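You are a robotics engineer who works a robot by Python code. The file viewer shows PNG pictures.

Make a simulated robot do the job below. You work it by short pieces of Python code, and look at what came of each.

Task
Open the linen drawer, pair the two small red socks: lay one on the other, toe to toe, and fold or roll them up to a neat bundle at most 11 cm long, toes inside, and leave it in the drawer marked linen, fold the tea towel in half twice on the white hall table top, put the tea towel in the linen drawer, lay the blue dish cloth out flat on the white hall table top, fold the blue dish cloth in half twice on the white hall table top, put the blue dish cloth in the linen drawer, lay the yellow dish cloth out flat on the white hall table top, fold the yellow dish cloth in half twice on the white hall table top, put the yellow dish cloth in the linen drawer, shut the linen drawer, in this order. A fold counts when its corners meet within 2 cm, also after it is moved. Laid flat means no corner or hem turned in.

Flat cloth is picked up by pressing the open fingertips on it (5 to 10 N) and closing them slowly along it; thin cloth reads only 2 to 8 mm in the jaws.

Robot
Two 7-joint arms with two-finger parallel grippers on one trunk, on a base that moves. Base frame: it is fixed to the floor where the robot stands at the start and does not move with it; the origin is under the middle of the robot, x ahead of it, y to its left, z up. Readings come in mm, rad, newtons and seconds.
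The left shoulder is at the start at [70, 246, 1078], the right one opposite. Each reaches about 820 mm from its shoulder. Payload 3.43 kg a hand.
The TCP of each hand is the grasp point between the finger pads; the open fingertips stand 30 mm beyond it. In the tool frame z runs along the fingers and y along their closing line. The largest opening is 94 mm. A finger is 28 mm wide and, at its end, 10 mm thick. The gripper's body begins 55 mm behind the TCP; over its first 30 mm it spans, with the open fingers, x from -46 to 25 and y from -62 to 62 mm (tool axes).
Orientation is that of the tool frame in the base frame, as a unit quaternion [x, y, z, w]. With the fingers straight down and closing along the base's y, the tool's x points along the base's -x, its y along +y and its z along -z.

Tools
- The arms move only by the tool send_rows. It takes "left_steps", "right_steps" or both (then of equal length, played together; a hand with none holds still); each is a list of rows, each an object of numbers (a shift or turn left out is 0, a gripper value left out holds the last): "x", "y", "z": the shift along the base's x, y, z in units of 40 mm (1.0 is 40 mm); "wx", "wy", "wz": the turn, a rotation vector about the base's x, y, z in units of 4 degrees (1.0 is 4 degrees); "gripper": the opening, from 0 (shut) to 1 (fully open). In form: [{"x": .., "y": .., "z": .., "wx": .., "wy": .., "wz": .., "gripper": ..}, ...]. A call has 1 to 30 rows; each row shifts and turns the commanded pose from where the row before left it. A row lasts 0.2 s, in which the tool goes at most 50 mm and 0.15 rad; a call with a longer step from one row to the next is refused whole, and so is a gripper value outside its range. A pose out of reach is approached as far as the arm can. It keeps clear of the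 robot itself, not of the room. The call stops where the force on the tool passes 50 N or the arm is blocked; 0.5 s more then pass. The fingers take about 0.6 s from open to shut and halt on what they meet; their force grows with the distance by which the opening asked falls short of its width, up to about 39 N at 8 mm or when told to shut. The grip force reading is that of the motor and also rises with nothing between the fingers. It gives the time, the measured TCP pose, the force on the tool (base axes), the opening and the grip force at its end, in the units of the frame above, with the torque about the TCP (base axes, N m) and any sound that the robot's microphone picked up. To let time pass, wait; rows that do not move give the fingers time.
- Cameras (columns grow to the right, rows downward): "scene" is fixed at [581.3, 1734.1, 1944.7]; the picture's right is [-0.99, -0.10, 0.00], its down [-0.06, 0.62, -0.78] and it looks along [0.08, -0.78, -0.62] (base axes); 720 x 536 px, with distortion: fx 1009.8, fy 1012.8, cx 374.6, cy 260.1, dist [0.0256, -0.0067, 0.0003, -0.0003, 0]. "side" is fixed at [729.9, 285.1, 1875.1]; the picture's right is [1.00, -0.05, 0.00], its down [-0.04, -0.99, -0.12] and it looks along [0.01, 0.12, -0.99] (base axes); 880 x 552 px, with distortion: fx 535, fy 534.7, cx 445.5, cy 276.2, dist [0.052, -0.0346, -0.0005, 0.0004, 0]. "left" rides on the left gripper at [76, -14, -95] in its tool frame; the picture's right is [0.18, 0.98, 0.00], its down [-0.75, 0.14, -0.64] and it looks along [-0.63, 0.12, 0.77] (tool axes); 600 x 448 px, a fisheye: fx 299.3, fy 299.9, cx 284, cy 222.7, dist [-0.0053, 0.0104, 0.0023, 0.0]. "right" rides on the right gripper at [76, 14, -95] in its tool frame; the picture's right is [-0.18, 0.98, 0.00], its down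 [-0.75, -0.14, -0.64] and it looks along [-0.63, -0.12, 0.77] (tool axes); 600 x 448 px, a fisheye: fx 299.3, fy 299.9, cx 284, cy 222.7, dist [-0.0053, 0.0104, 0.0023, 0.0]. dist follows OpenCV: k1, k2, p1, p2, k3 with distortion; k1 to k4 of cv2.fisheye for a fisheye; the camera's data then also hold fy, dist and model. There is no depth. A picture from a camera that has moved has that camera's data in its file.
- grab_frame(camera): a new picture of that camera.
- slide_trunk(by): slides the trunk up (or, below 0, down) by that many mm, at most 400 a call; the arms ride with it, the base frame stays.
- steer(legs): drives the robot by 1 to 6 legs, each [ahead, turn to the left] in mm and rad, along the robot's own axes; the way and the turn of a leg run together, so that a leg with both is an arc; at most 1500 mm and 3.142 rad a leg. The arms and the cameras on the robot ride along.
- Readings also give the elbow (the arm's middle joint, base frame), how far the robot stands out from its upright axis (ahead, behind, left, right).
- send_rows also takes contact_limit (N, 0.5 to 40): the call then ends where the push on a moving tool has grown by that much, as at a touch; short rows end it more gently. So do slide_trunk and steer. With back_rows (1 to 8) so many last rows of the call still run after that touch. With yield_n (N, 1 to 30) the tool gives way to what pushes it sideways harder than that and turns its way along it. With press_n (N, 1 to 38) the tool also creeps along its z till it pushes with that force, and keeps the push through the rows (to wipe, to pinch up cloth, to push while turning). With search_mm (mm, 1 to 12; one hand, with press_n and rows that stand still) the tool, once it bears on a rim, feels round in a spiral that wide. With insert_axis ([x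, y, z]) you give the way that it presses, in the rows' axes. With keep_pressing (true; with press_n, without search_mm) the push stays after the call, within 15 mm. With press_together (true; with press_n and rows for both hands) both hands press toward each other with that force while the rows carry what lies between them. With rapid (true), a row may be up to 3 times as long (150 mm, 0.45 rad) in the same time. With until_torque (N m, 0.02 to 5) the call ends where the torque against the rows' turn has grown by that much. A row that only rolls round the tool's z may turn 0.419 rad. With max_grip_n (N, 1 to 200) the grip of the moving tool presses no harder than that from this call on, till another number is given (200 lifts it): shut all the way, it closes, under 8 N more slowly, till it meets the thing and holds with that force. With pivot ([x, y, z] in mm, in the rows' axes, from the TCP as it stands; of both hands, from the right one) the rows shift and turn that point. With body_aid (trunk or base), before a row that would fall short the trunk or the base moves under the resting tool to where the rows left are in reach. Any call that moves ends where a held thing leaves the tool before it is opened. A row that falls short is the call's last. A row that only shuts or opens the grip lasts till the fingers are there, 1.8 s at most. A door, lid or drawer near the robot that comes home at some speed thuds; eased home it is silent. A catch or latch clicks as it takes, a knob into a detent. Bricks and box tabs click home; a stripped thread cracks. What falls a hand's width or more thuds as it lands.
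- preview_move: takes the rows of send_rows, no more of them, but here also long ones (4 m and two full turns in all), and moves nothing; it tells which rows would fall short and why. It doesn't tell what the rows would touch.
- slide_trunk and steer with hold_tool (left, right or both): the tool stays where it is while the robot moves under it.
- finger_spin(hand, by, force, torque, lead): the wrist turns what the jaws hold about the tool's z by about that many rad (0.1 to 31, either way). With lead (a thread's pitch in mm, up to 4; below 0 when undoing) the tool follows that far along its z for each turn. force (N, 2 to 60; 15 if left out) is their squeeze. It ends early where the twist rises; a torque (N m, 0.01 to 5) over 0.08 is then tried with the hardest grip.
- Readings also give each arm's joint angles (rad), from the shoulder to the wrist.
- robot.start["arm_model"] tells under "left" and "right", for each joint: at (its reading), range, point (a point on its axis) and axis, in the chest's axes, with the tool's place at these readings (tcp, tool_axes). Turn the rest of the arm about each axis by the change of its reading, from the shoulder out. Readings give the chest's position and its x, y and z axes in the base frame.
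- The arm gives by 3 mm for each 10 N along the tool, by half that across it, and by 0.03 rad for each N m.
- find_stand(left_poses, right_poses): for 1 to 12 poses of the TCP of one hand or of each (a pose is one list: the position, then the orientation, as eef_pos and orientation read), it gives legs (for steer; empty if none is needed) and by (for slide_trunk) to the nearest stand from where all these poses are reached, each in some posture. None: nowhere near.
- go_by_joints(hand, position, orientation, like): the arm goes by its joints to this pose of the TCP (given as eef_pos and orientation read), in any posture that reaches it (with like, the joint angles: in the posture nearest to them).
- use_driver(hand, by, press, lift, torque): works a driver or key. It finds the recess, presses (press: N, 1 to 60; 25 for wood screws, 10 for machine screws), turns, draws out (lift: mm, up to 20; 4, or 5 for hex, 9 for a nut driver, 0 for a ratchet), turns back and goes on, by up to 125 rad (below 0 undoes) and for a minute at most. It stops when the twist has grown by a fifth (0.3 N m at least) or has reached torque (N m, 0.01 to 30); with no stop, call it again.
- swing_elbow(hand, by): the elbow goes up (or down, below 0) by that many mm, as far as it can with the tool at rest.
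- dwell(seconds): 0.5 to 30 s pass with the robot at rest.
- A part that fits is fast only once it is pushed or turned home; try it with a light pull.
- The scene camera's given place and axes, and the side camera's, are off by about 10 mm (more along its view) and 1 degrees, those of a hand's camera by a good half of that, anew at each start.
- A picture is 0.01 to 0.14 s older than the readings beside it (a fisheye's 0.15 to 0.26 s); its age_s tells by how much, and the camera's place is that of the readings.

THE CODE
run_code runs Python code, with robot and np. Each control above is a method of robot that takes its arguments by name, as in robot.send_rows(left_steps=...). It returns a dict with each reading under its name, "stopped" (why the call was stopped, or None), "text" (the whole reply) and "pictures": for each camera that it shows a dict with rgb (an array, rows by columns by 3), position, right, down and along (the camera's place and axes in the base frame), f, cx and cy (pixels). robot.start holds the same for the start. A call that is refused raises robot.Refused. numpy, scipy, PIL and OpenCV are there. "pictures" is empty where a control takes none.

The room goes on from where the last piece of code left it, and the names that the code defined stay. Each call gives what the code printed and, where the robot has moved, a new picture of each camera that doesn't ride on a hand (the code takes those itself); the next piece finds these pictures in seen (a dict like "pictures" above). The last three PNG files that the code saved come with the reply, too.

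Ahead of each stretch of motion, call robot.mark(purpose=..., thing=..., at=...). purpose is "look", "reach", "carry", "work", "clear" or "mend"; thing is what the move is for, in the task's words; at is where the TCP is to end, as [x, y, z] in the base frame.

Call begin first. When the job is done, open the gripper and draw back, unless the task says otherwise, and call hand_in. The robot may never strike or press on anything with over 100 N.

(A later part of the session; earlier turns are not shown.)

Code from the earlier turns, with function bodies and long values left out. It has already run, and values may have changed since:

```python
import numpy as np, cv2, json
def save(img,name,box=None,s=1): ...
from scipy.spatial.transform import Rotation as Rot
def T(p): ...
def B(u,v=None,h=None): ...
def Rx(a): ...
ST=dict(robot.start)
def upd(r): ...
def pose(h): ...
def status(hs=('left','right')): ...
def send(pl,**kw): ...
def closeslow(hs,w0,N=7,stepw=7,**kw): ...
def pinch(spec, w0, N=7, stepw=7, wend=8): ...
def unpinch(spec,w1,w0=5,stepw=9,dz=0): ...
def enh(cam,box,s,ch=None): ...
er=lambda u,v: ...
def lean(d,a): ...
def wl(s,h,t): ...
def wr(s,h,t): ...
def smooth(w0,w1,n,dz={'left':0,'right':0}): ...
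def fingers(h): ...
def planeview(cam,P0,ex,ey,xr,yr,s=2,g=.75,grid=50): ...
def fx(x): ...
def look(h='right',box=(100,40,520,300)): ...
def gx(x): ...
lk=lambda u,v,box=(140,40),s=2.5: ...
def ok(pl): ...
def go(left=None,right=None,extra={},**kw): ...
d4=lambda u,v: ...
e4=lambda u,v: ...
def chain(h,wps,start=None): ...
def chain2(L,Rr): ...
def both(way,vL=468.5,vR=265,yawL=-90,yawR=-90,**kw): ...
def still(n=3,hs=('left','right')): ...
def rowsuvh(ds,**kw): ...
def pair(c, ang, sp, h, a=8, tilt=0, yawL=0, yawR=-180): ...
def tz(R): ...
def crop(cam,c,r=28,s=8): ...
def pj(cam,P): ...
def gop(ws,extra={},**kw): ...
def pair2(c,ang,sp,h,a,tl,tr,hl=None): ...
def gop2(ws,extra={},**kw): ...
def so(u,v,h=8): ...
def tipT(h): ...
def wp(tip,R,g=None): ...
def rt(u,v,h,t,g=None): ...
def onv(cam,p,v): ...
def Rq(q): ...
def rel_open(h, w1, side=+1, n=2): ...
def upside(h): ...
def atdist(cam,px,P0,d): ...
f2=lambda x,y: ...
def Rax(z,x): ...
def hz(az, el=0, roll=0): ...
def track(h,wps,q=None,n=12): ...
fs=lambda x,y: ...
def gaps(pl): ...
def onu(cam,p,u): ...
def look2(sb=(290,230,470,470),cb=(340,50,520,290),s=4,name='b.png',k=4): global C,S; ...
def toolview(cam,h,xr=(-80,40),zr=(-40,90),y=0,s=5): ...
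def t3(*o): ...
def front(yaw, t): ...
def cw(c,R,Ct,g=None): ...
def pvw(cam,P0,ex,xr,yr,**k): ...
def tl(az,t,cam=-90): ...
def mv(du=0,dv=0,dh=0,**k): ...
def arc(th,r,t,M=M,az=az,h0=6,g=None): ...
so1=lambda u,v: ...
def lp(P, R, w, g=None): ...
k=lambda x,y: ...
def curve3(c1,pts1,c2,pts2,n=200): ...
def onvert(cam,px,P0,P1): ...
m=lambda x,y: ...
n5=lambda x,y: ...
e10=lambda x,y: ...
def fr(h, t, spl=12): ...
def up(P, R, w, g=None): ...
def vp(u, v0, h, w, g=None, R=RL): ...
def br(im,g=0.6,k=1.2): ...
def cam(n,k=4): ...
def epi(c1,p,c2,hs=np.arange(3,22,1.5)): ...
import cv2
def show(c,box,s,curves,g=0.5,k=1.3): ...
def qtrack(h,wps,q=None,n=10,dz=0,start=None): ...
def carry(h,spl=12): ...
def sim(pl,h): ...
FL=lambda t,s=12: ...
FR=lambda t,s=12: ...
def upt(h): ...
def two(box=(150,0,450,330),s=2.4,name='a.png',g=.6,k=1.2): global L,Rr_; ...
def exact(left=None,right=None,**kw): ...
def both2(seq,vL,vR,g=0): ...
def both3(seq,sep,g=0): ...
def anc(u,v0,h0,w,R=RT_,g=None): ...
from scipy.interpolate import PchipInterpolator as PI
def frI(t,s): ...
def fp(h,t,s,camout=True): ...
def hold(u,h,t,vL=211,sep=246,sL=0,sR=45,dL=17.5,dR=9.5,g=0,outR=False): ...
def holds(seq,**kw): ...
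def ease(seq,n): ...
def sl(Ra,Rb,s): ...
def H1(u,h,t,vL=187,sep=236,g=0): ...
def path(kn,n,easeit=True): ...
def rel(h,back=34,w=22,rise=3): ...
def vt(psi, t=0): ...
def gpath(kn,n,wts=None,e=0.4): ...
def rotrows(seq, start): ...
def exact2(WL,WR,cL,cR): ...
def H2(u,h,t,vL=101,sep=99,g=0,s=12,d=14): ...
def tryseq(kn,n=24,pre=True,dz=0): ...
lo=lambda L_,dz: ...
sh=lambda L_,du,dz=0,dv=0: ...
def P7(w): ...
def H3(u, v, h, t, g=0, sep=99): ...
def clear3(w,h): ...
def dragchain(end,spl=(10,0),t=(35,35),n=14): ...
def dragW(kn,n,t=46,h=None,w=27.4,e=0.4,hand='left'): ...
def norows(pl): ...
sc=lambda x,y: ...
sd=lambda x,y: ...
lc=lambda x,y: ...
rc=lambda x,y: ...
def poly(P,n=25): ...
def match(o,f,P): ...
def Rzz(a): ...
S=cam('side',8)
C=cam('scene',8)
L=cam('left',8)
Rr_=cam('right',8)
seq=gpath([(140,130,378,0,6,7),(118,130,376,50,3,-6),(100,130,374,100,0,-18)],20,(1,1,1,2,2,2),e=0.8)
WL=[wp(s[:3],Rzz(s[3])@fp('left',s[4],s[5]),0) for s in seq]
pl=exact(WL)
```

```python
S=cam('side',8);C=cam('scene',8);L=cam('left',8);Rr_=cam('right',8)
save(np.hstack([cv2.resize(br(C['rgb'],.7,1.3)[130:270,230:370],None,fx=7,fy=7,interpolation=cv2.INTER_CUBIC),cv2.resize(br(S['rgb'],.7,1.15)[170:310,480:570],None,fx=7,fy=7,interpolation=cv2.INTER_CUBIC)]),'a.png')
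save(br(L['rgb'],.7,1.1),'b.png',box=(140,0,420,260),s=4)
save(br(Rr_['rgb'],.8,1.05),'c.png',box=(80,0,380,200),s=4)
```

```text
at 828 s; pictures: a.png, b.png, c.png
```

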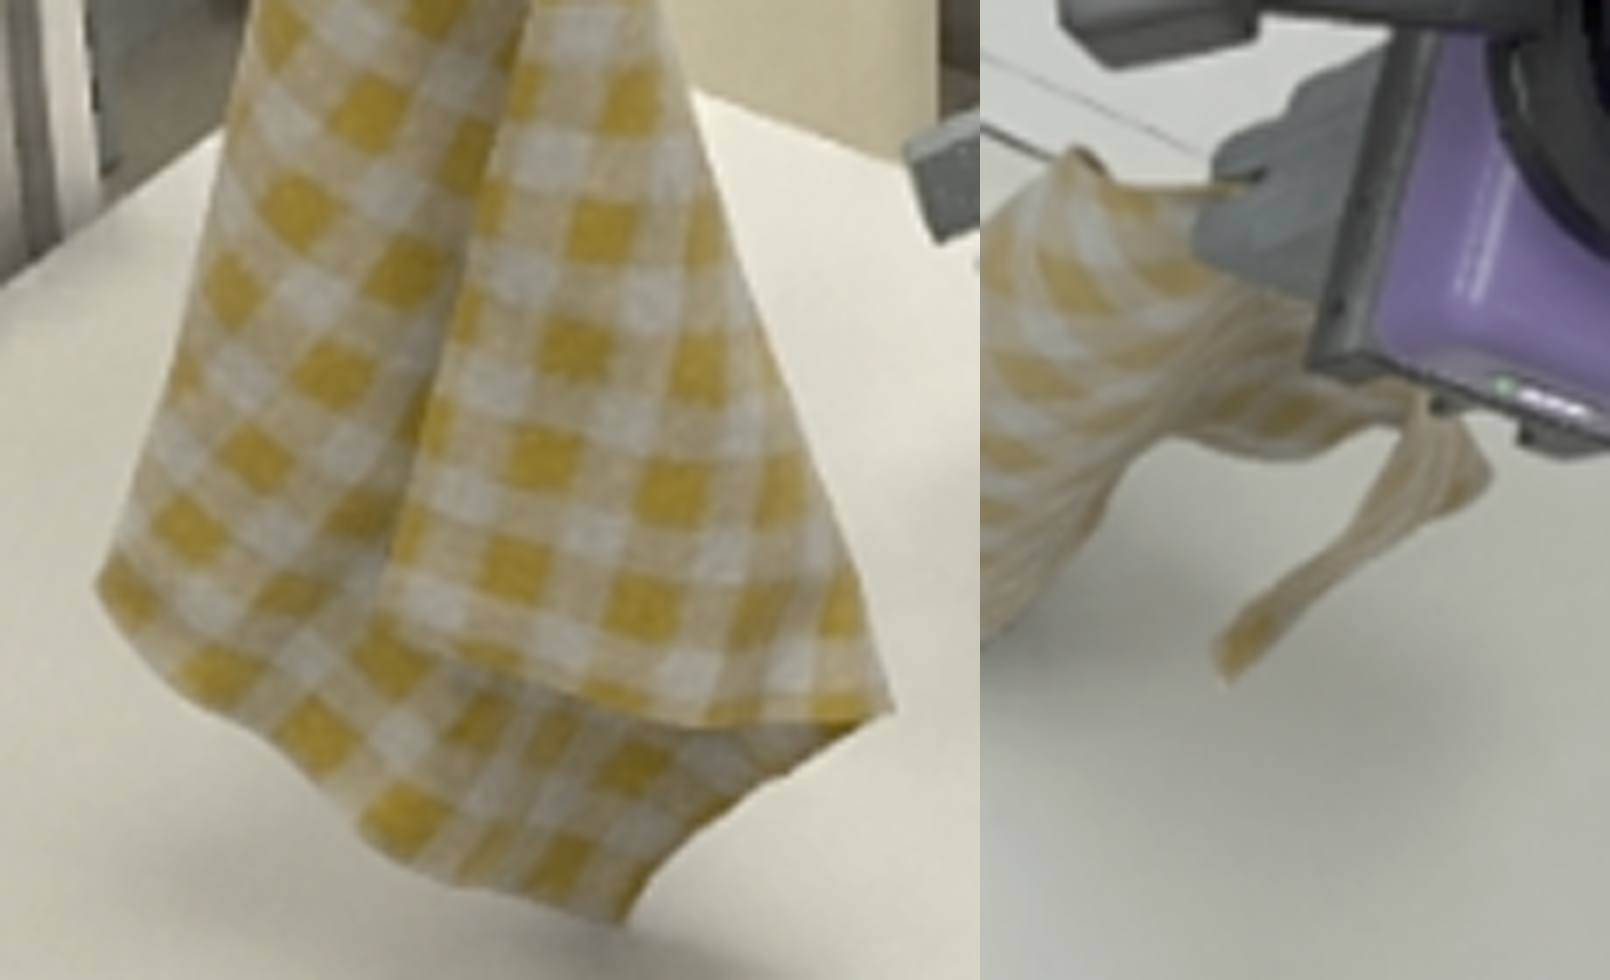

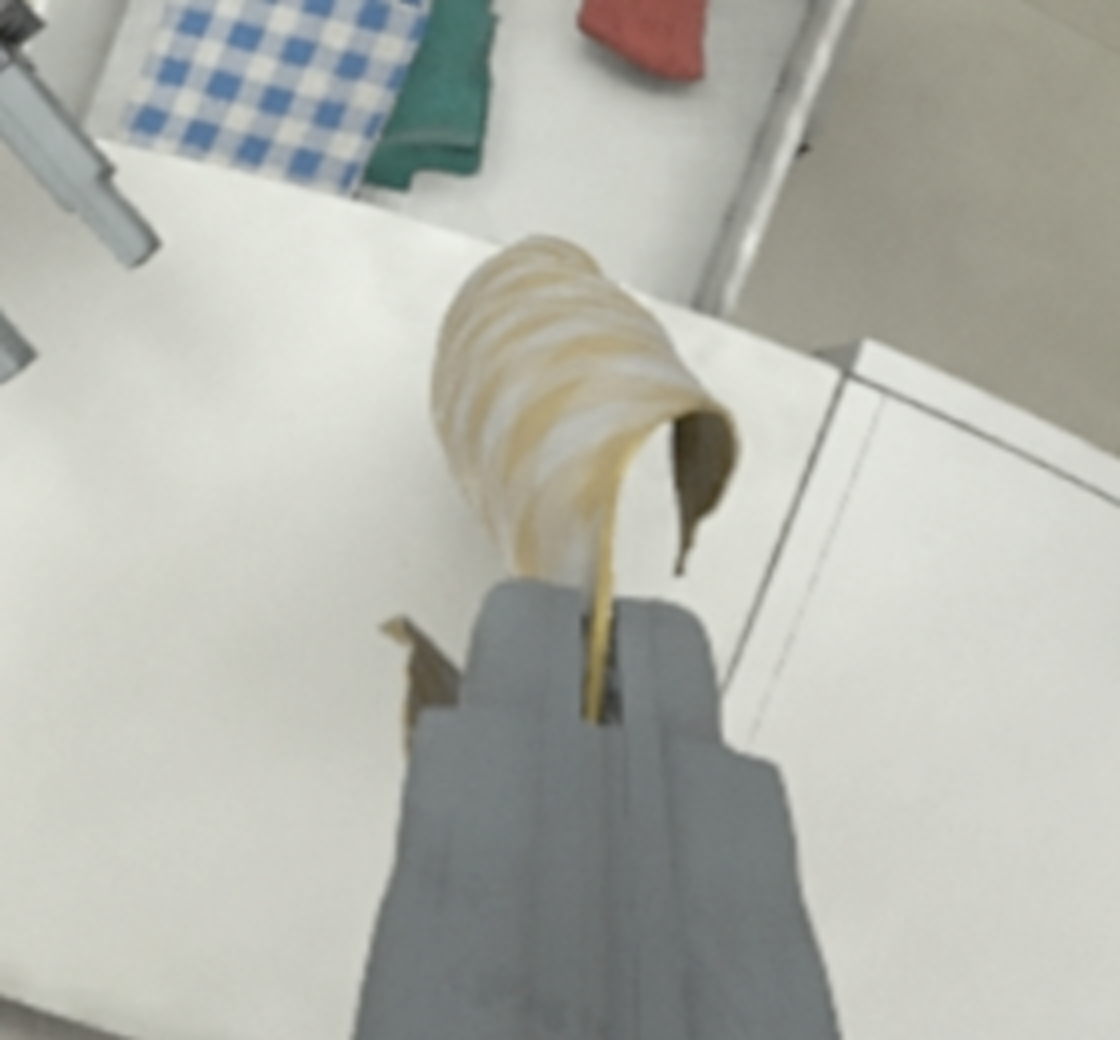

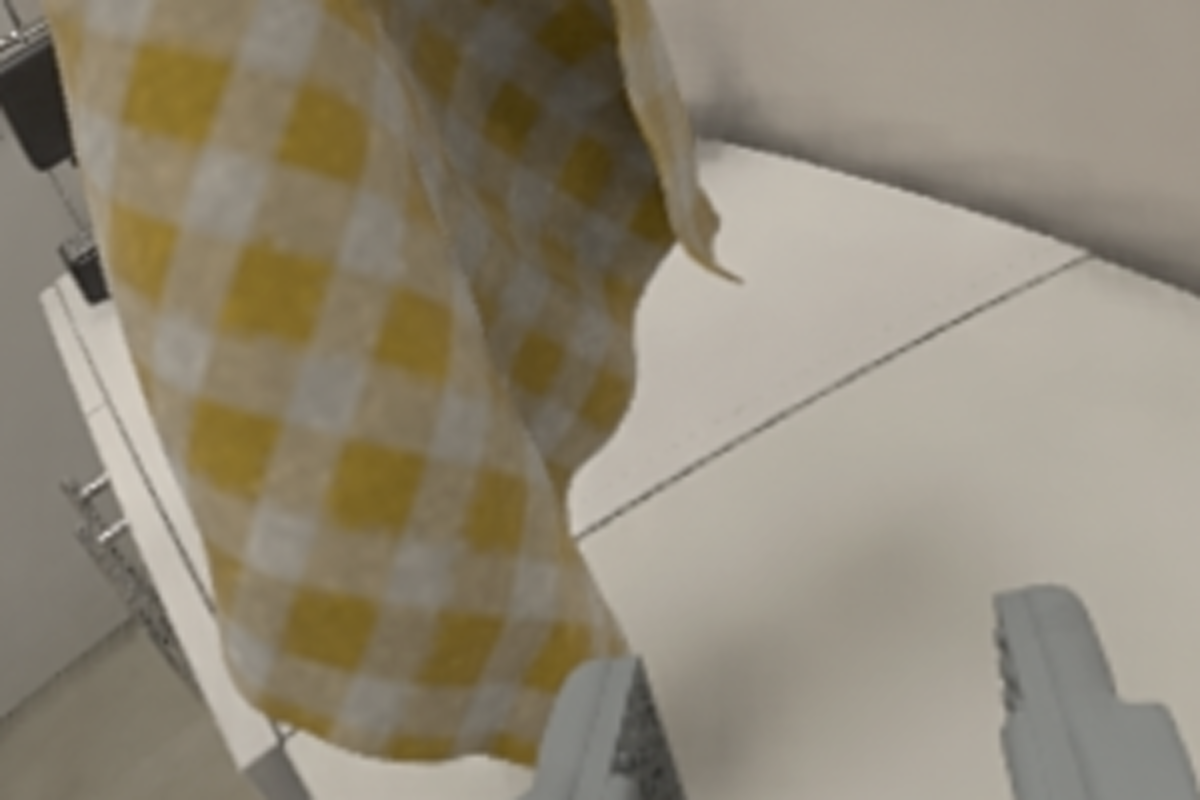

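```python
sd=lambda x,y:(S,(480+(x-980)/7-.5,170+y/7-.5));lc=lambda x,y:(L,(140+x/4-.5,y/4-.5));rc=lambda x,y:(Rr_,(80+x/4-.5,y/4-.5));sc=lambda x,y:(C,(230+x/7-.5,130+y/7-.5))
print('K4',t3(rc(745,282),sd(1226,690)),t3(rc(745,282),sd(1226,690),lc(379,628)))
hemS=[(1226,690),(1212,650),(1225,628),(1280,585),(1345,525),(1385,465),(1410,420),(1425,385)]
botS=[(1226,690),(1270,640),(1330,580),(1400,530),(1460,510),(1492,478)]
for p in [(720,275),(692,255),(672,220),(655,160),(630,90),(615,10)]: print('hem',p,match(rc(*p),sd,hemS))
for p in [(725,268),(712,250),(718,225),(705,195)]: print('bot',p,match(rc(*p),sd,botS))
print('pleat',t3(sd(1492,478),sc(95,590)))
print('K2',t3(lc(680,575),sc(372,622)),'K3',t3(sc(625,925),rc(640,680)), 'cone',t3(sc(895,712),lc(545,237)))
```

```text
K4 (array([143.4,  88.4, 136.5]), array([0.6, 0.6])) (array([144. ,  89.7, 135.6]), array([0.8, 1.4, 1.2]))
hem (720, 275) [140.1  90.9 139.3]
hem (692, 255) [136.4  93.4 145.5]
hem (672, 220) [135.   95.2 154.3]
hem (655, 160) [134.3  93.7 169. ]
hem (630, 90) [143.8 114.9 179.1]
hem (615, 10) [132.4  88.3 203.2]
bot (725, 268) [145.5  98.1 136.7]
bot (712, 250) [148.8 107.9 137.5]
bot (718, 225) [144.   93.2 149.4]
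bot (705, 195) [145.2  97.6 155.3]
pleat (array([182.6, 168.5, 116. ]), array([0.7, 0.7]))
K2 (array([ 98.2, 171.7, 144.3]), array([0.1, 0.1])) K3 (array([ 87. , 110.3,  27.7]), array([10.7, 10.7])) cone (array([  8.5,  97.4, 109.5]), array([1.9, 1.9]))
at 828 s; pictures: none, as the robot has not moved
```

```python
AZ=62;es=np.array([np.cos(np.radians(AZ)),np.sin(np.radians(AZ))]);en=np.array([es[1],-es[0]])
def sn(s,n,h): return (*(s*es+n*en),h)
R_a=pose('right')[1];R_b=hz(AZ,0,0)
seq=gpath([(75,-30,140,0),(*sn(70,78,147),0.8),(*sn(128,77,149),1)],11,(1,1,1,40),e=0.7)
WR=[wp(s[:3],sl(R_a,R_b,min(1,max(0,s[3]))),42-10*s[3]) for s in seq]
pl=exact(None,WR)
if ok(pl):
    robot.mark(purpose='reach',thing='yellow dish cloth',at=list(map(float,WR[-1][0])))
    r=send(pl)
status()
R_old=Rr_
S=cam('side',8);L=cam('left',8);Rr_=cam('right',8)
save(br(S['rgb'],.7,1.15),'a.png',box=(480,215,570,305),s=10)
save(br(Rr_['rgb'],.8,1.05),'c.png',box=(180,0,400,220),s=4.5)
save(br(L['rgb'],.7,1.1),'b.png',box=(170,90,290,210),s=7)
```

```text
left tcp [109.3 131.9 402. ] tip [100.2 130.2 373.4] z [-0.3  -0.06 -0.95] x [-0.94 -0.16  0.31] F [ 0.6 -0.8 -0.6] w 1.8 g 38.7 q [ 2.44 -0.04  0.53  0.85  0.81 -2.44  1.53]
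right tcp [113.7  50.5 148.9] tip [128.   76.9 148.7] z [ 0.47  0.88 -0.01] x [0.   0.01 1.  ] F [ 2.  -4.5  2.9] w 33.1 g 0.1 q [ 0.75  0.78  1.98  1.9  -0.19 -0.04  1.18]
t 830.6 stopped None chest [-413.   28.  329.]
at 831 s; pictures: scene, side, a.png, c.png, b.png
```

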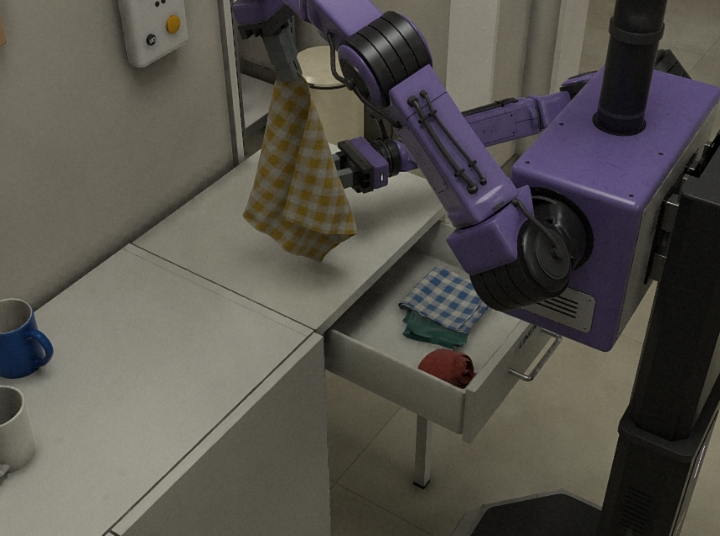

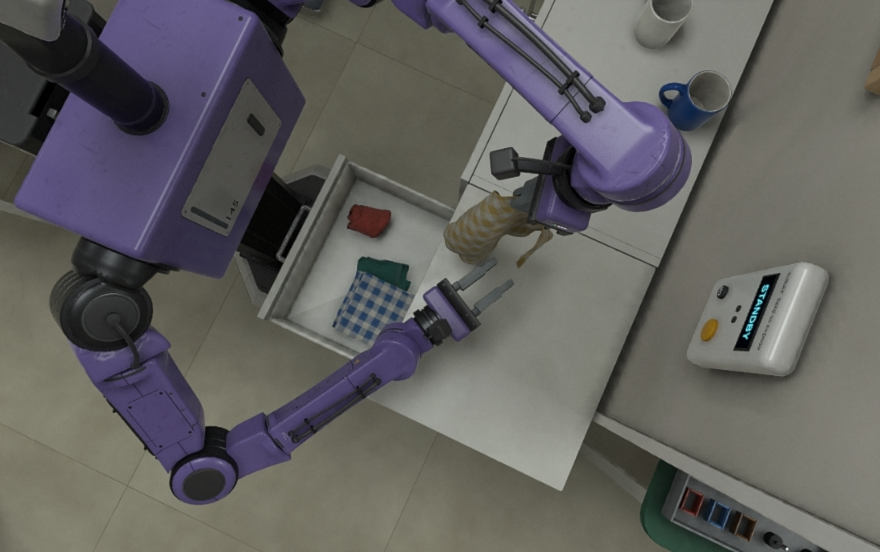

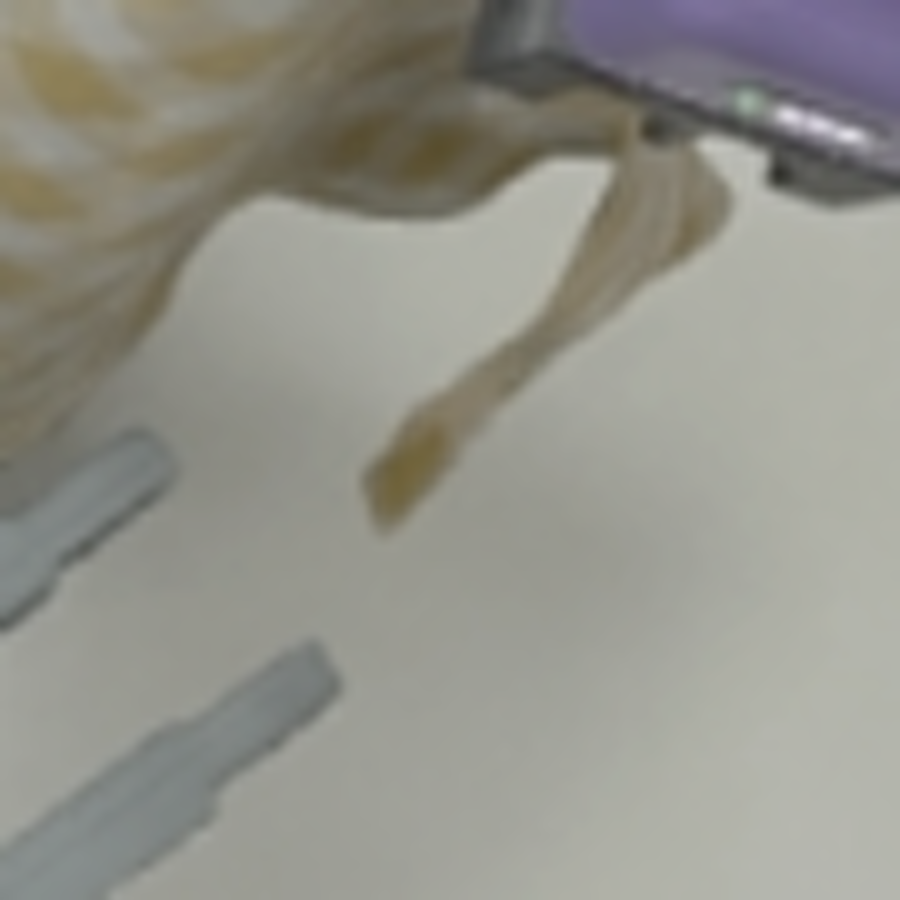

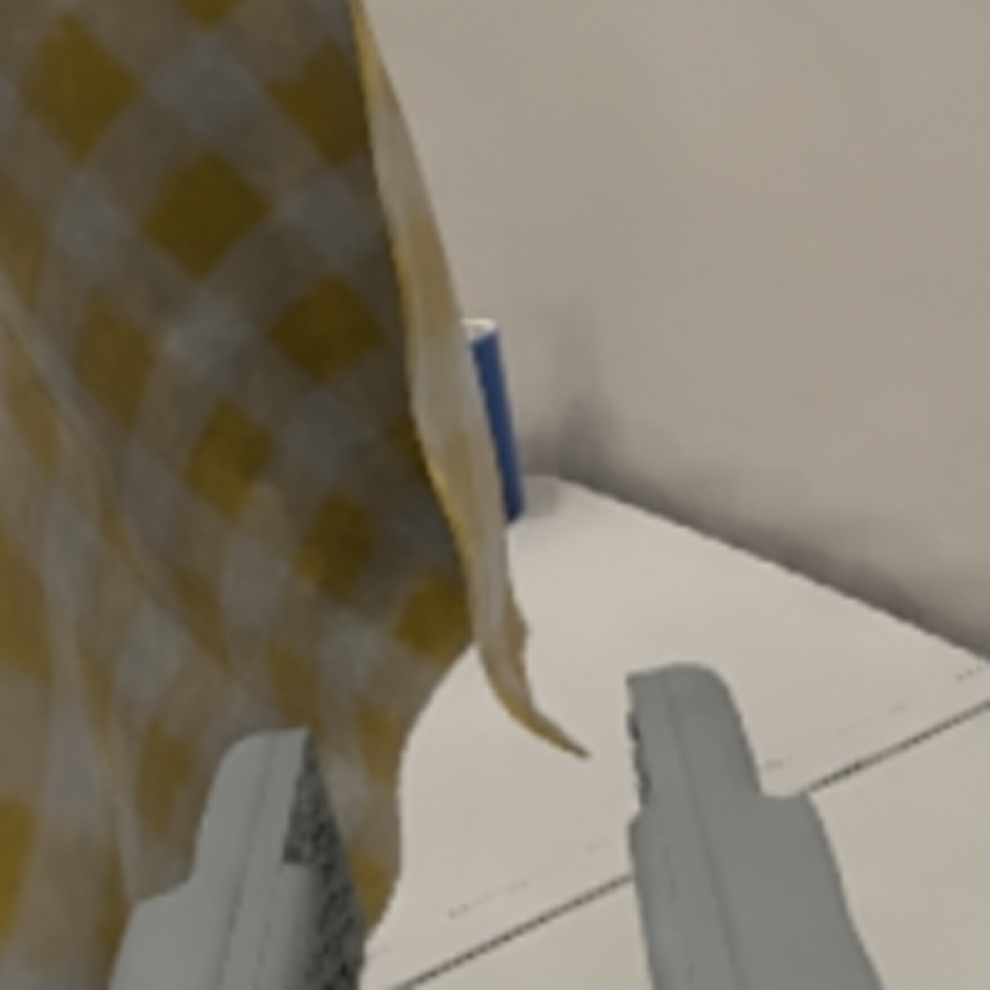

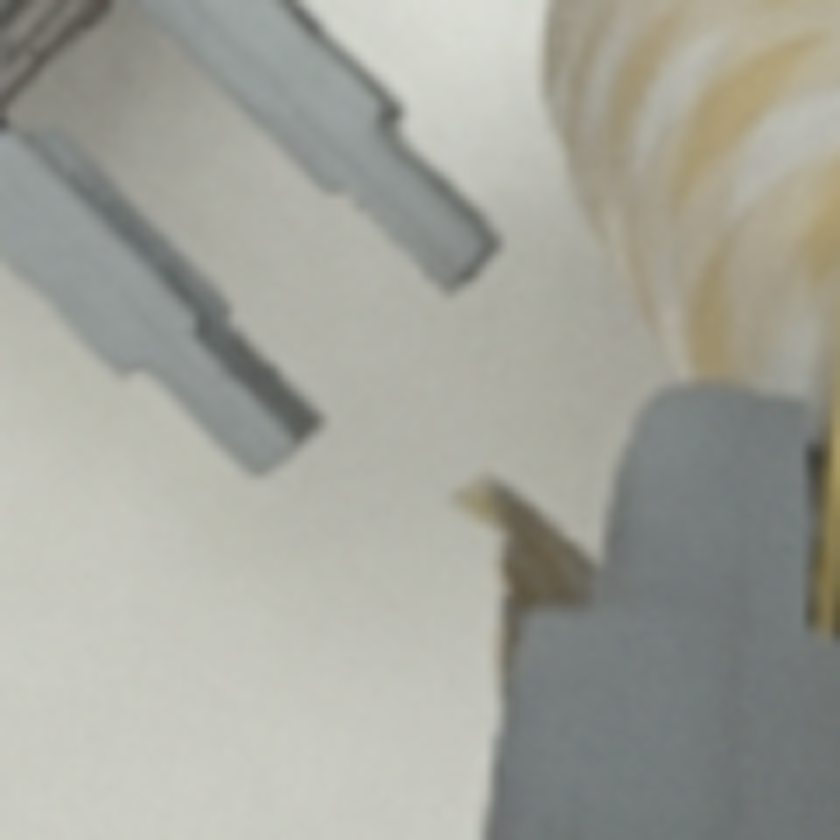

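```python
k,res=t3((Rr_,(180+592/4.5-.5,757/4.5-.5)),(S,(480+388/10-.5,215+535/10-.5)),(L,(170+452/7-.5,90+498/7-.5)),(R_old,(80+745/4-.5,282/4-.5)))
print(k,res,k[:2]@es,k[:2]@en)
s_h=k[:2]@es+1.0;h_c=k[2]-3.5+17
seq=[(136,77.5,32),(146,77.5,32),(155,77.5,31),(s_h+14,77.5,28),(s_h+16,77.5,21),(s_h+16.3,77.5,13),(s_h+16.5,77.5,6),(s_h+16.7,77.5,0),(s_h+16.8,77.5,0)]
WR=[wp(sn(s,n_,149+(h_c-149)*min(1,(i+1)/3)),R_b,g) for i,(s,n_,g) in enumerate(seq)]
pl=exact(None,WR)
if abs(s_h-147)<5 and abs(h_c-149)<5 and ok(pl):
    robot.mark(purpose='reach',thing='yellow dish cloth',at=list(map(float,WR[-1][0])))
    r=send(pl)
status()
S=cam('side',6);L=cam('left',6);Rr_=cam('right',6);C=cam('scene',6)
save(br(S['rgb'],.7,1.15),'a.png',box=(480,215,570,305),s=8)
save(br(Rr_['rgb'],.8,1.05),'c.png',box=(180,0,400,220),s=4)
save(br(C['rgb'],.7,1.3),'b.png',box=(230,130,400,270),s=6)
```

```text
[148.7  92.1 136.5] [3.1 0.8 0.7 3.3] 151.12989468856912 88.05597612554187
left tcp [109.3 131.9 402. ] tip [100.2 130.2 373.4] z [-0.3  -0.06 -0.95] x [-0.94 -0.16  0.31] F [ 0.6 -0.8 -0.6] w 1.8 g 38.7 q [ 2.44 -0.04  0.53  0.85  0.81 -2.44  1.53]
right tcp [113.7  50.5 148.9] tip [128.   76.9 148.7] z [ 0.47  0.88 -0.01] x [0.   0.01 1.  ] F [ 2.  -4.5  2.9] w 33.1 g 0.1 q [ 0.75  0.78  1.98  1.9  -0.19 -0.04  1.18]
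t 830.6 stopped None chest [-413.   28.  329.]
at 831 s; pictures: a.png, c.png, b.png
```

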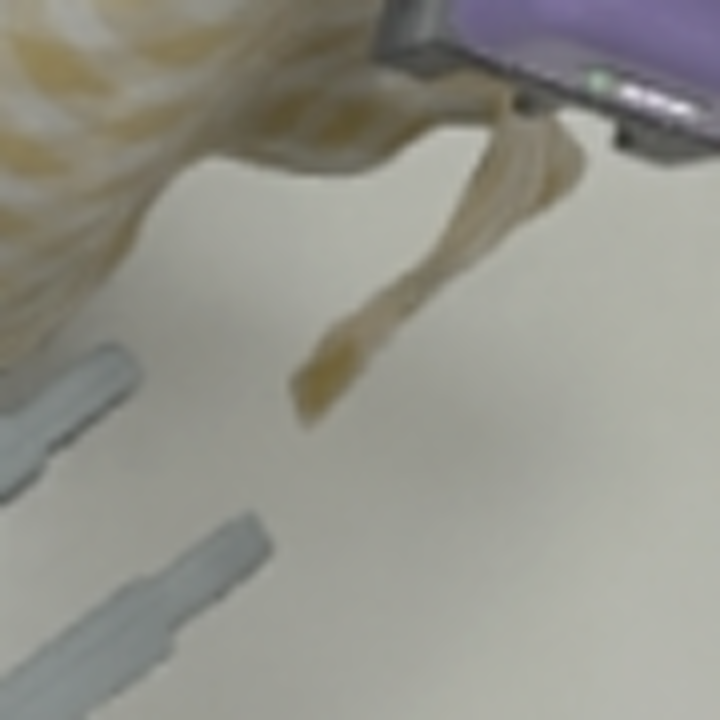

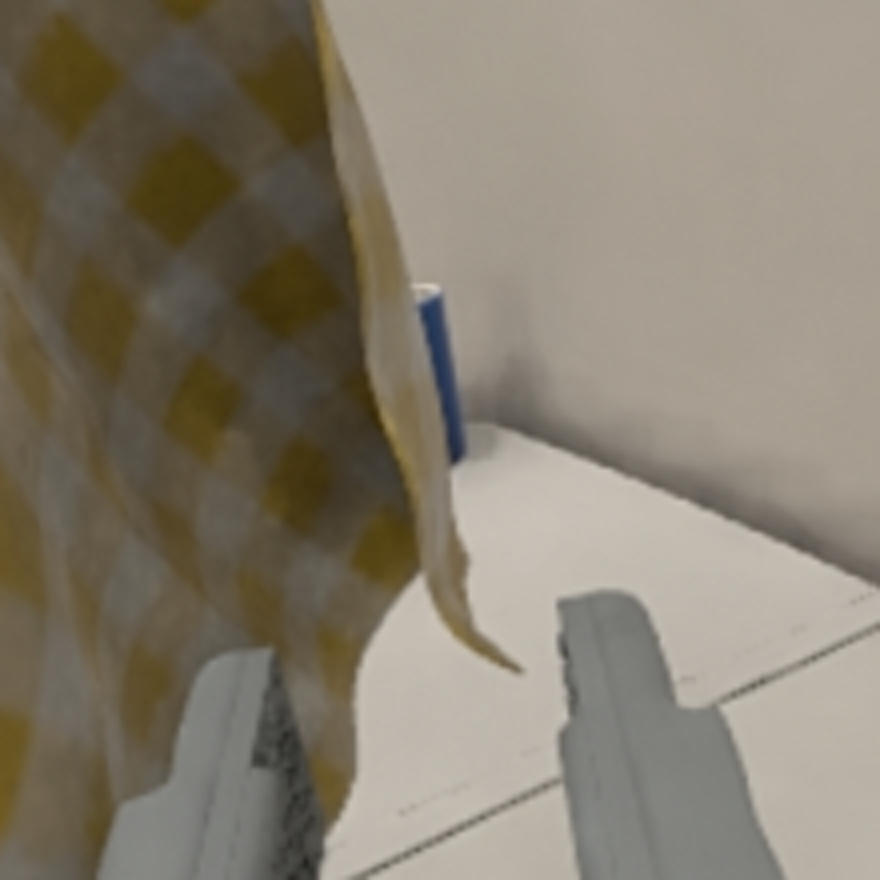

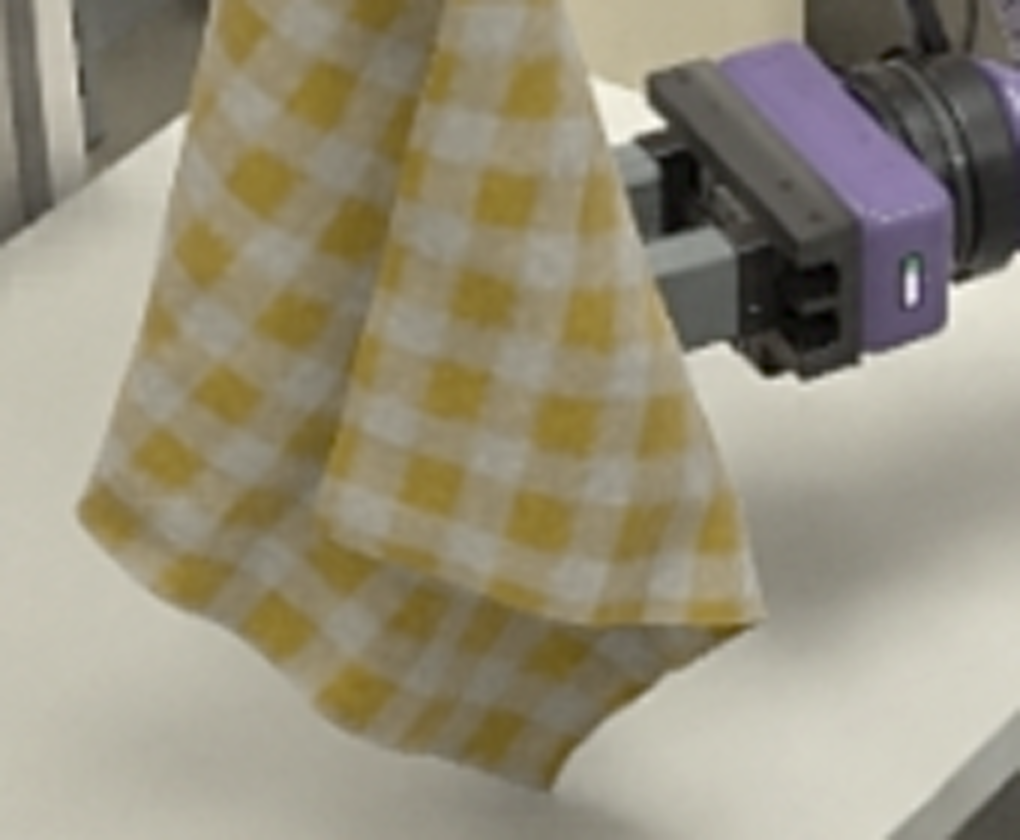

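```python
o=[(Rr_,(180+592/4.5-.5,757/4.5-.5)),(S,(480+388/10-.5,215+535/10-.5)),(L,(170+452/7-.5,90+498/7-.5))]
for oo in (o,o[:2],[o[0],o[2]]):
    k,res=t3(*oo);print(k,res,round(k[:2]@es,1),round(k[:2]@en,1))
# fingertip check in the side and left pictures
p,R=pose('right');w=ST['right_grip_width']
for s_ in (1,-1):
    P=p+R@np.array([14,s_*w/2,30]);print(((np.array(pj(S,P))+.5-[480,215])*10).round(),((np.array(pj(L,P))+.5-[170,90])*7).round(),((np.array(pj(Rr_,P))+.5-[180,0])*4.5).round())
```

```text
[149.   91.5 139.4] [1.1 1.  1. ] 150.7 88.6
[148.7  90.4 140.4] [0.8 0.8] 149.6 88.9
[149.7  92.2 139. ] [0.8 0.8] 151.7 88.9
[321. 622.] [312. 445.] [614. 673.]
[198. 461.] [455. 304.] [307. 725.]
at 831 s; pictures: none, as the robot has not moved
```

```python
seq=[(135,78.5,151,33),(145,80,152.5,33),(155,80.5,153,32),(163,80.5,153,30),(167,80.5,153,24),(167.5,80,153,16),(167.7,80,153,8),(167.9,80,153,2),(168,80,153,0),(168.1,80,153,0)]
WR=[wp(sn(s,n_,h),R_b,g) for s,n_,h,g in seq]
pl=exact(None,WR)
if ok(pl):
    robot.mark(purpose='reach',thing='yellow dish cloth',at=list(map(float,WR[-1][0])))
    r=send(pl)
status()
S=cam('side',6);L=cam('left',6);Rr_=cam('right',6);C=cam('scene',6)
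save(br(S['rgb'],.7,1.15),'a.png',box=(480,215,570,305),s=8)
save(br(Rr_['rgb'],.8,1.05),'c.png',box=(180,0,400,220),s=4)
save(br(L['rgb'],.7,1.1),'b.png',box=(170,90,290,210),s=6)
```

```text
left tcp [109.3 131.8 402.1] tip [100.2 130.1 373.5] z [-0.3  -0.06 -0.95] x [-0.94 -0.16  0.31] F [ 0.5 -0.9 -0.8] w 1.8 g 39.4 q [ 2.44 -0.04  0.53  0.85  0.81 -2.44  1.53]
right tcp [135.3  84.  153.1] tip [149.2 110.5 153.1] z [0.47 0.89 0.  ] x [ 0. -0.  1.] F [ 2.6 -4.4  2.7] w 2.2 g 9.0 q [ 0.84  0.66  1.93  1.78 -0.17 -0.04  1.19]
t 838.1 stopped None chest [-413.   28.  329.]
at 838 s; pictures: scene, side, a.png, c.png, b.png
```

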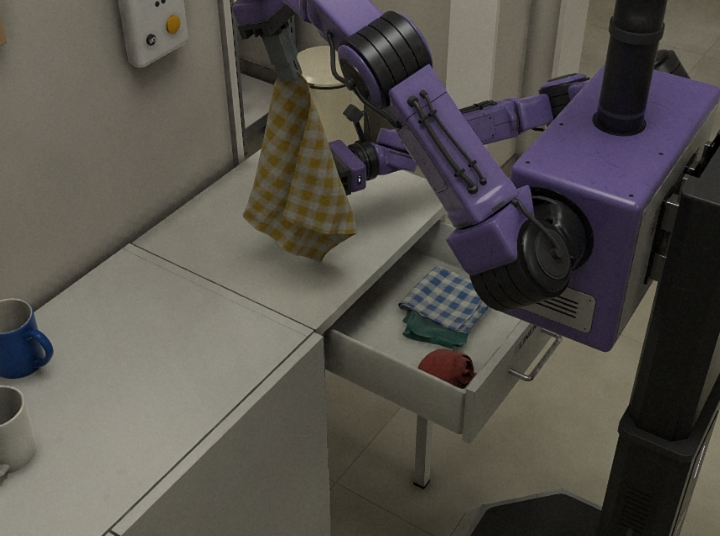

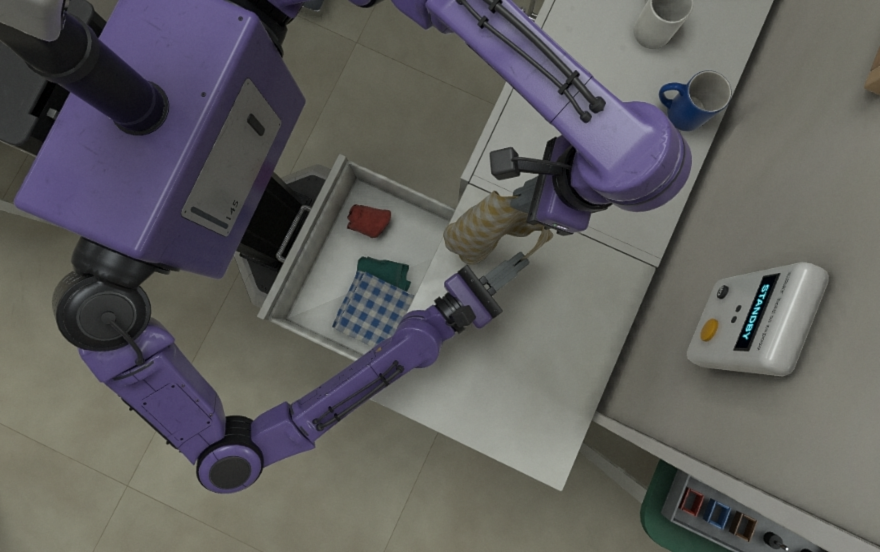

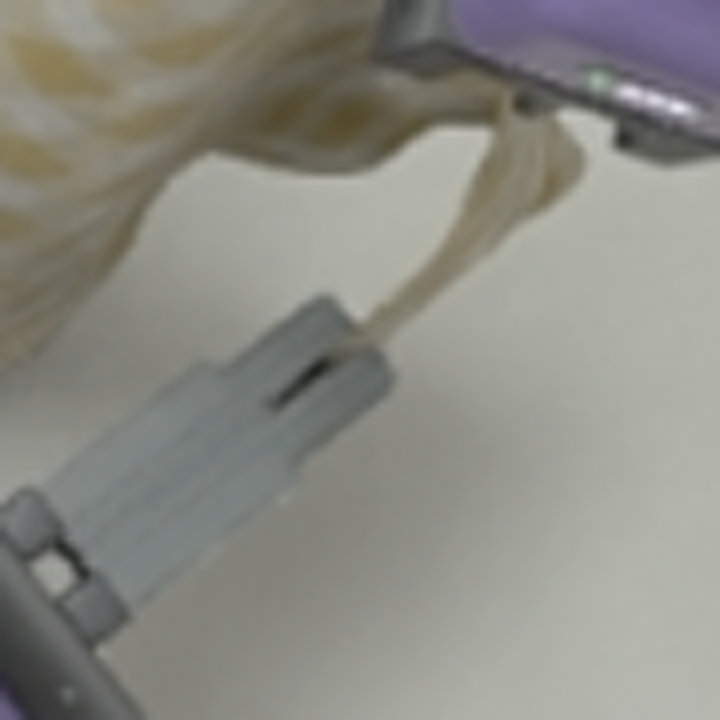

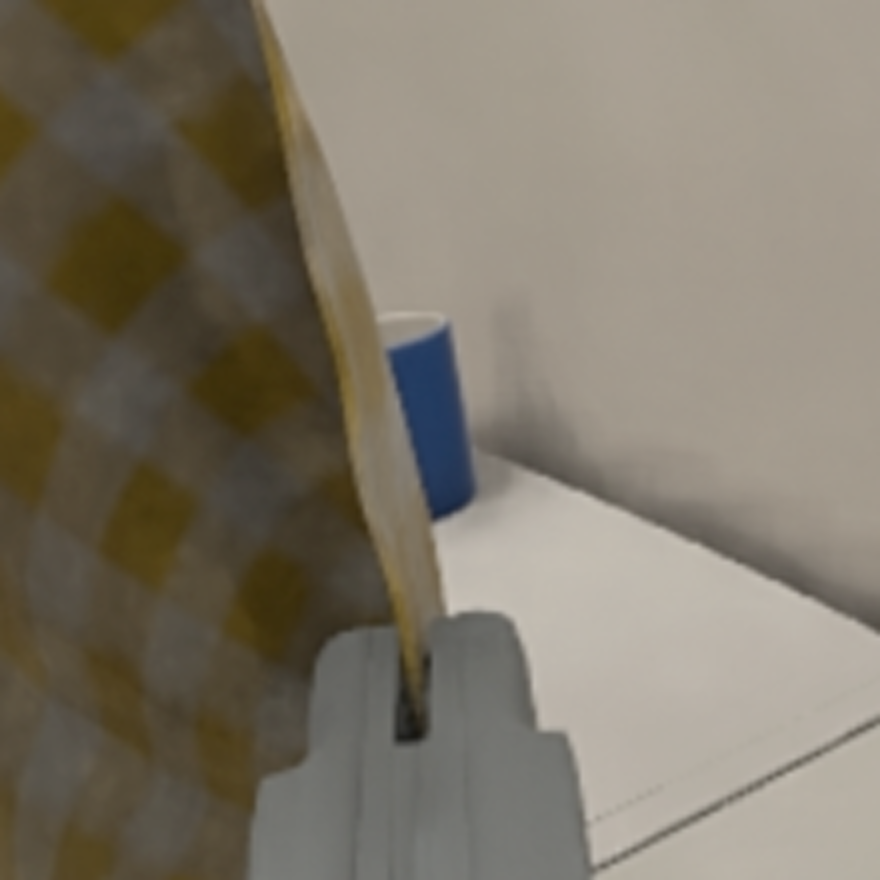

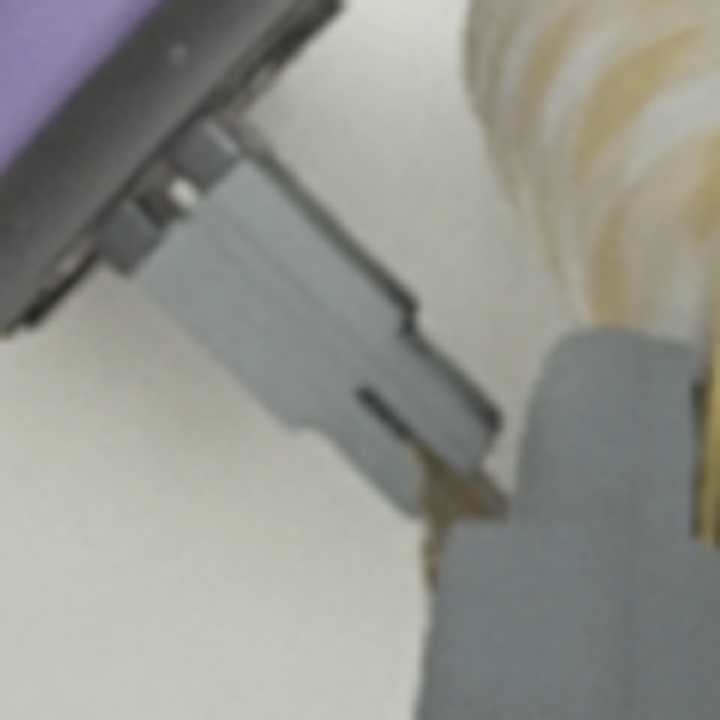

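```python
r=upd(robot.send_rows(right_steps=[{'gripper':0.07},{'gripper':0.0}]));status()
Rr_=cam('right',6);S=cam('side',6);L=cam('left',6)
save(br(Rr_['rgb'],.8,1.05),'c.png',box=(230,100,340,210),s=7)
save(br(S['rgb'],.7,1.15),'a.png',box=(500,235,550,285),s=14)
```

```text
left tcp [109.3 131.9 402.1] tip [100.1 130.2 373.5] z [-0.3  -0.06 -0.95] x [-0.94 -0.16  0.31] F [ 0.3 -0.8 -0.6] w 1.8 g 39.3 q [ 2.44 -0.04  0.53  0.85  0.81 -2.44  1.53]
right tcp [135.8  85.3 152.8] tip [149.8 111.8 152.8] z [0.47 0.89 0.  ] x [ 0.01 -0.01  1.  ] F [ 2.1 -4.5  3.1] w 1.8 g 37.4 q [ 0.84  0.65  1.92  1.78 -0.17 -0.04  1.19]
t 839.1 stopped None chest [-413.   28.  329.]
at 839 s; pictures: scene, side, c.png, a.png
```

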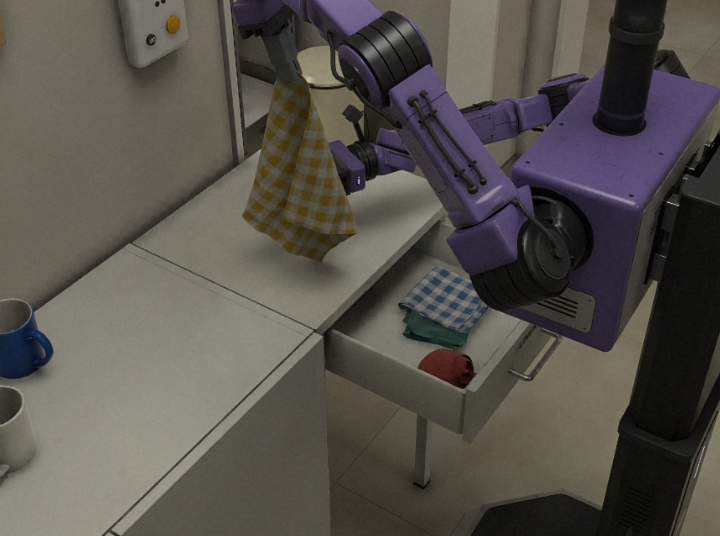

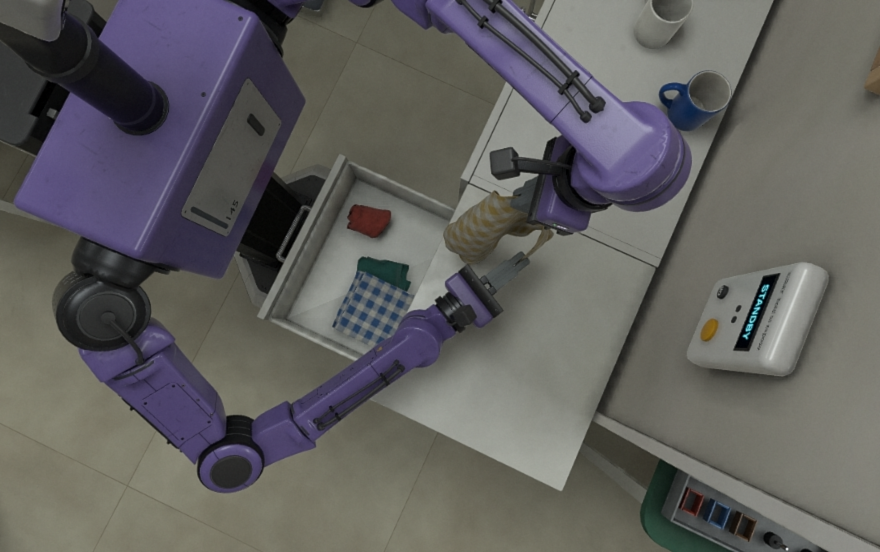

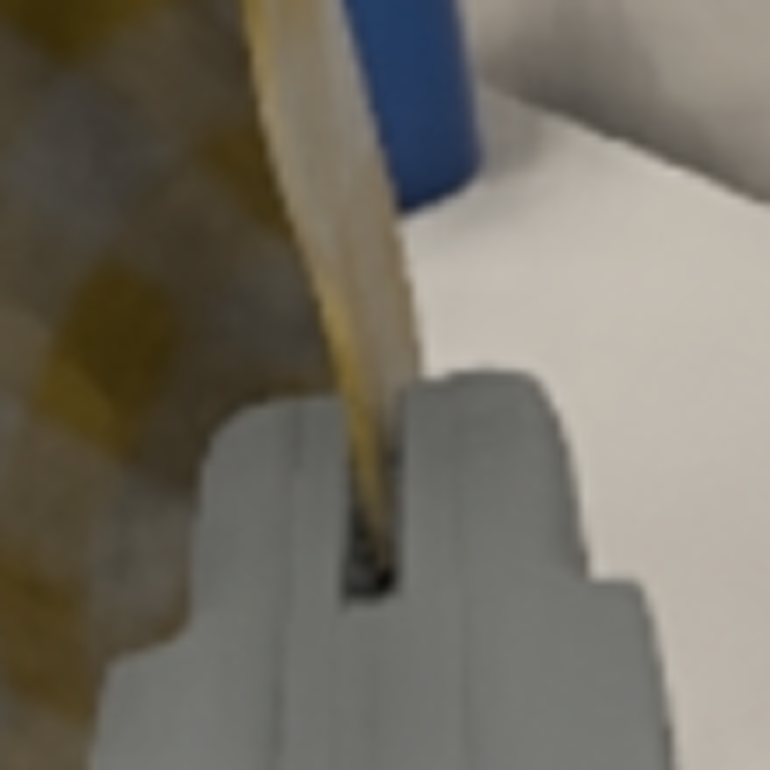

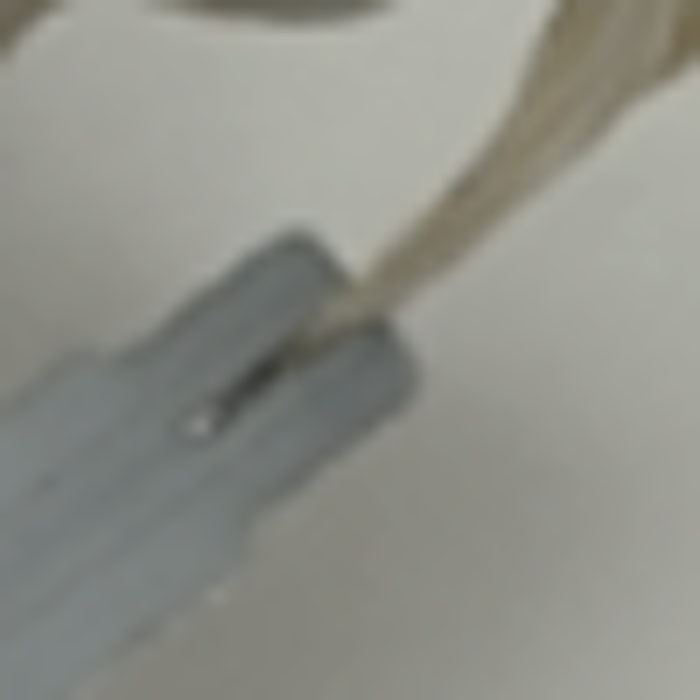

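```python
cLt=np.array([1.5,0,8.]);cRt=np.array([-17,0,14.])
def cw(K,R,c,g=0): return (B(*K)-R@c,R,g)
def YL(u,v,h,yaw,t,s): return cw((u,v,h),Rzz(yaw)@fp('left',t,s),cLt)
def YR(u,v,h,yaw,t,s): return cw((u,v,h),Rzz(yaw)@fp('right',t,s,False),cRt)
k1=T(pose('left')[0]+pose('left')[1]@cLt);k4=T(pose('right')[0]+pose('right')[1]@cRt);print(k1,k4,np.linalg.norm(k1-k4))
kn=np.array([(*k1,100,0,-18,*k4,-28,0,90),
 (112,140,394,68,2,-10, 150,35,170,-20,2,70),
 (126,160,390,36,6,4, 165,-22,232,-11,6,48),
 (155,185,360,10,11,20, 182,-54,282,-3,11,27),
 (195,200,294,0,15,36, 195,-66,294,0,15,9)])
f=PI([0,.25,.5,.75,1],kn);s=np.linspace(0,1,27)[1:];s=0.5*s+0.5*(0.5-0.5*np.cos(np.pi*s))
X=f(s);WL=[YL(*x[:6]) for x in X];WR=[YR(*x[6:]) for x in X]
print(np.round([np.linalg.norm(x[:3]-x[6:9]) for x in X]))
pl=exact(WL,WR);print(ok(pl),gaps(pl).min())
print(max(np.linalg.norm([r_['wx'],r_['wy'],r_['wz']])*4 for k in pl for r_ in pl[k]))
def Y2(u,h,t,vl=200,vr=-72): return YL(u,vl,h,0,t,36),YR(u,vr,h,0,t,9)
lay=[(285,285,25),(267,275,25),(236,265,25),(204,242,25),(149,195,25),(98,147,25),(49,91,33),(16,44,47),(5,21,68)]
W=[Y2(*s) for s in lay]
print(chain2(WL[1::2]+[a for a,b in W],WR[1::2]+[b for a,b in W]))
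```

```text
[105.41 131.17 394.92] [142.24  97.74 135.78] 263.86831178174856
[263. 262. 260. 258. 256. 254. 252. 250. 247. 245. 244. 243. 244. 245. 246. 247. 250. 252. 255. 257. 259. 260. 262. 264. 265. 266.]
True 218.0
7.158538658608602
right hand would fall short: row 22 (row 22: the arm would meet the robot's body; short by 16.0 mm and 0.192 rad; another posture of the arm reaches the last pose; with body_aid the robot looks for a place from which the rows are in reach)
at 839 s; pictures: scene, side
```

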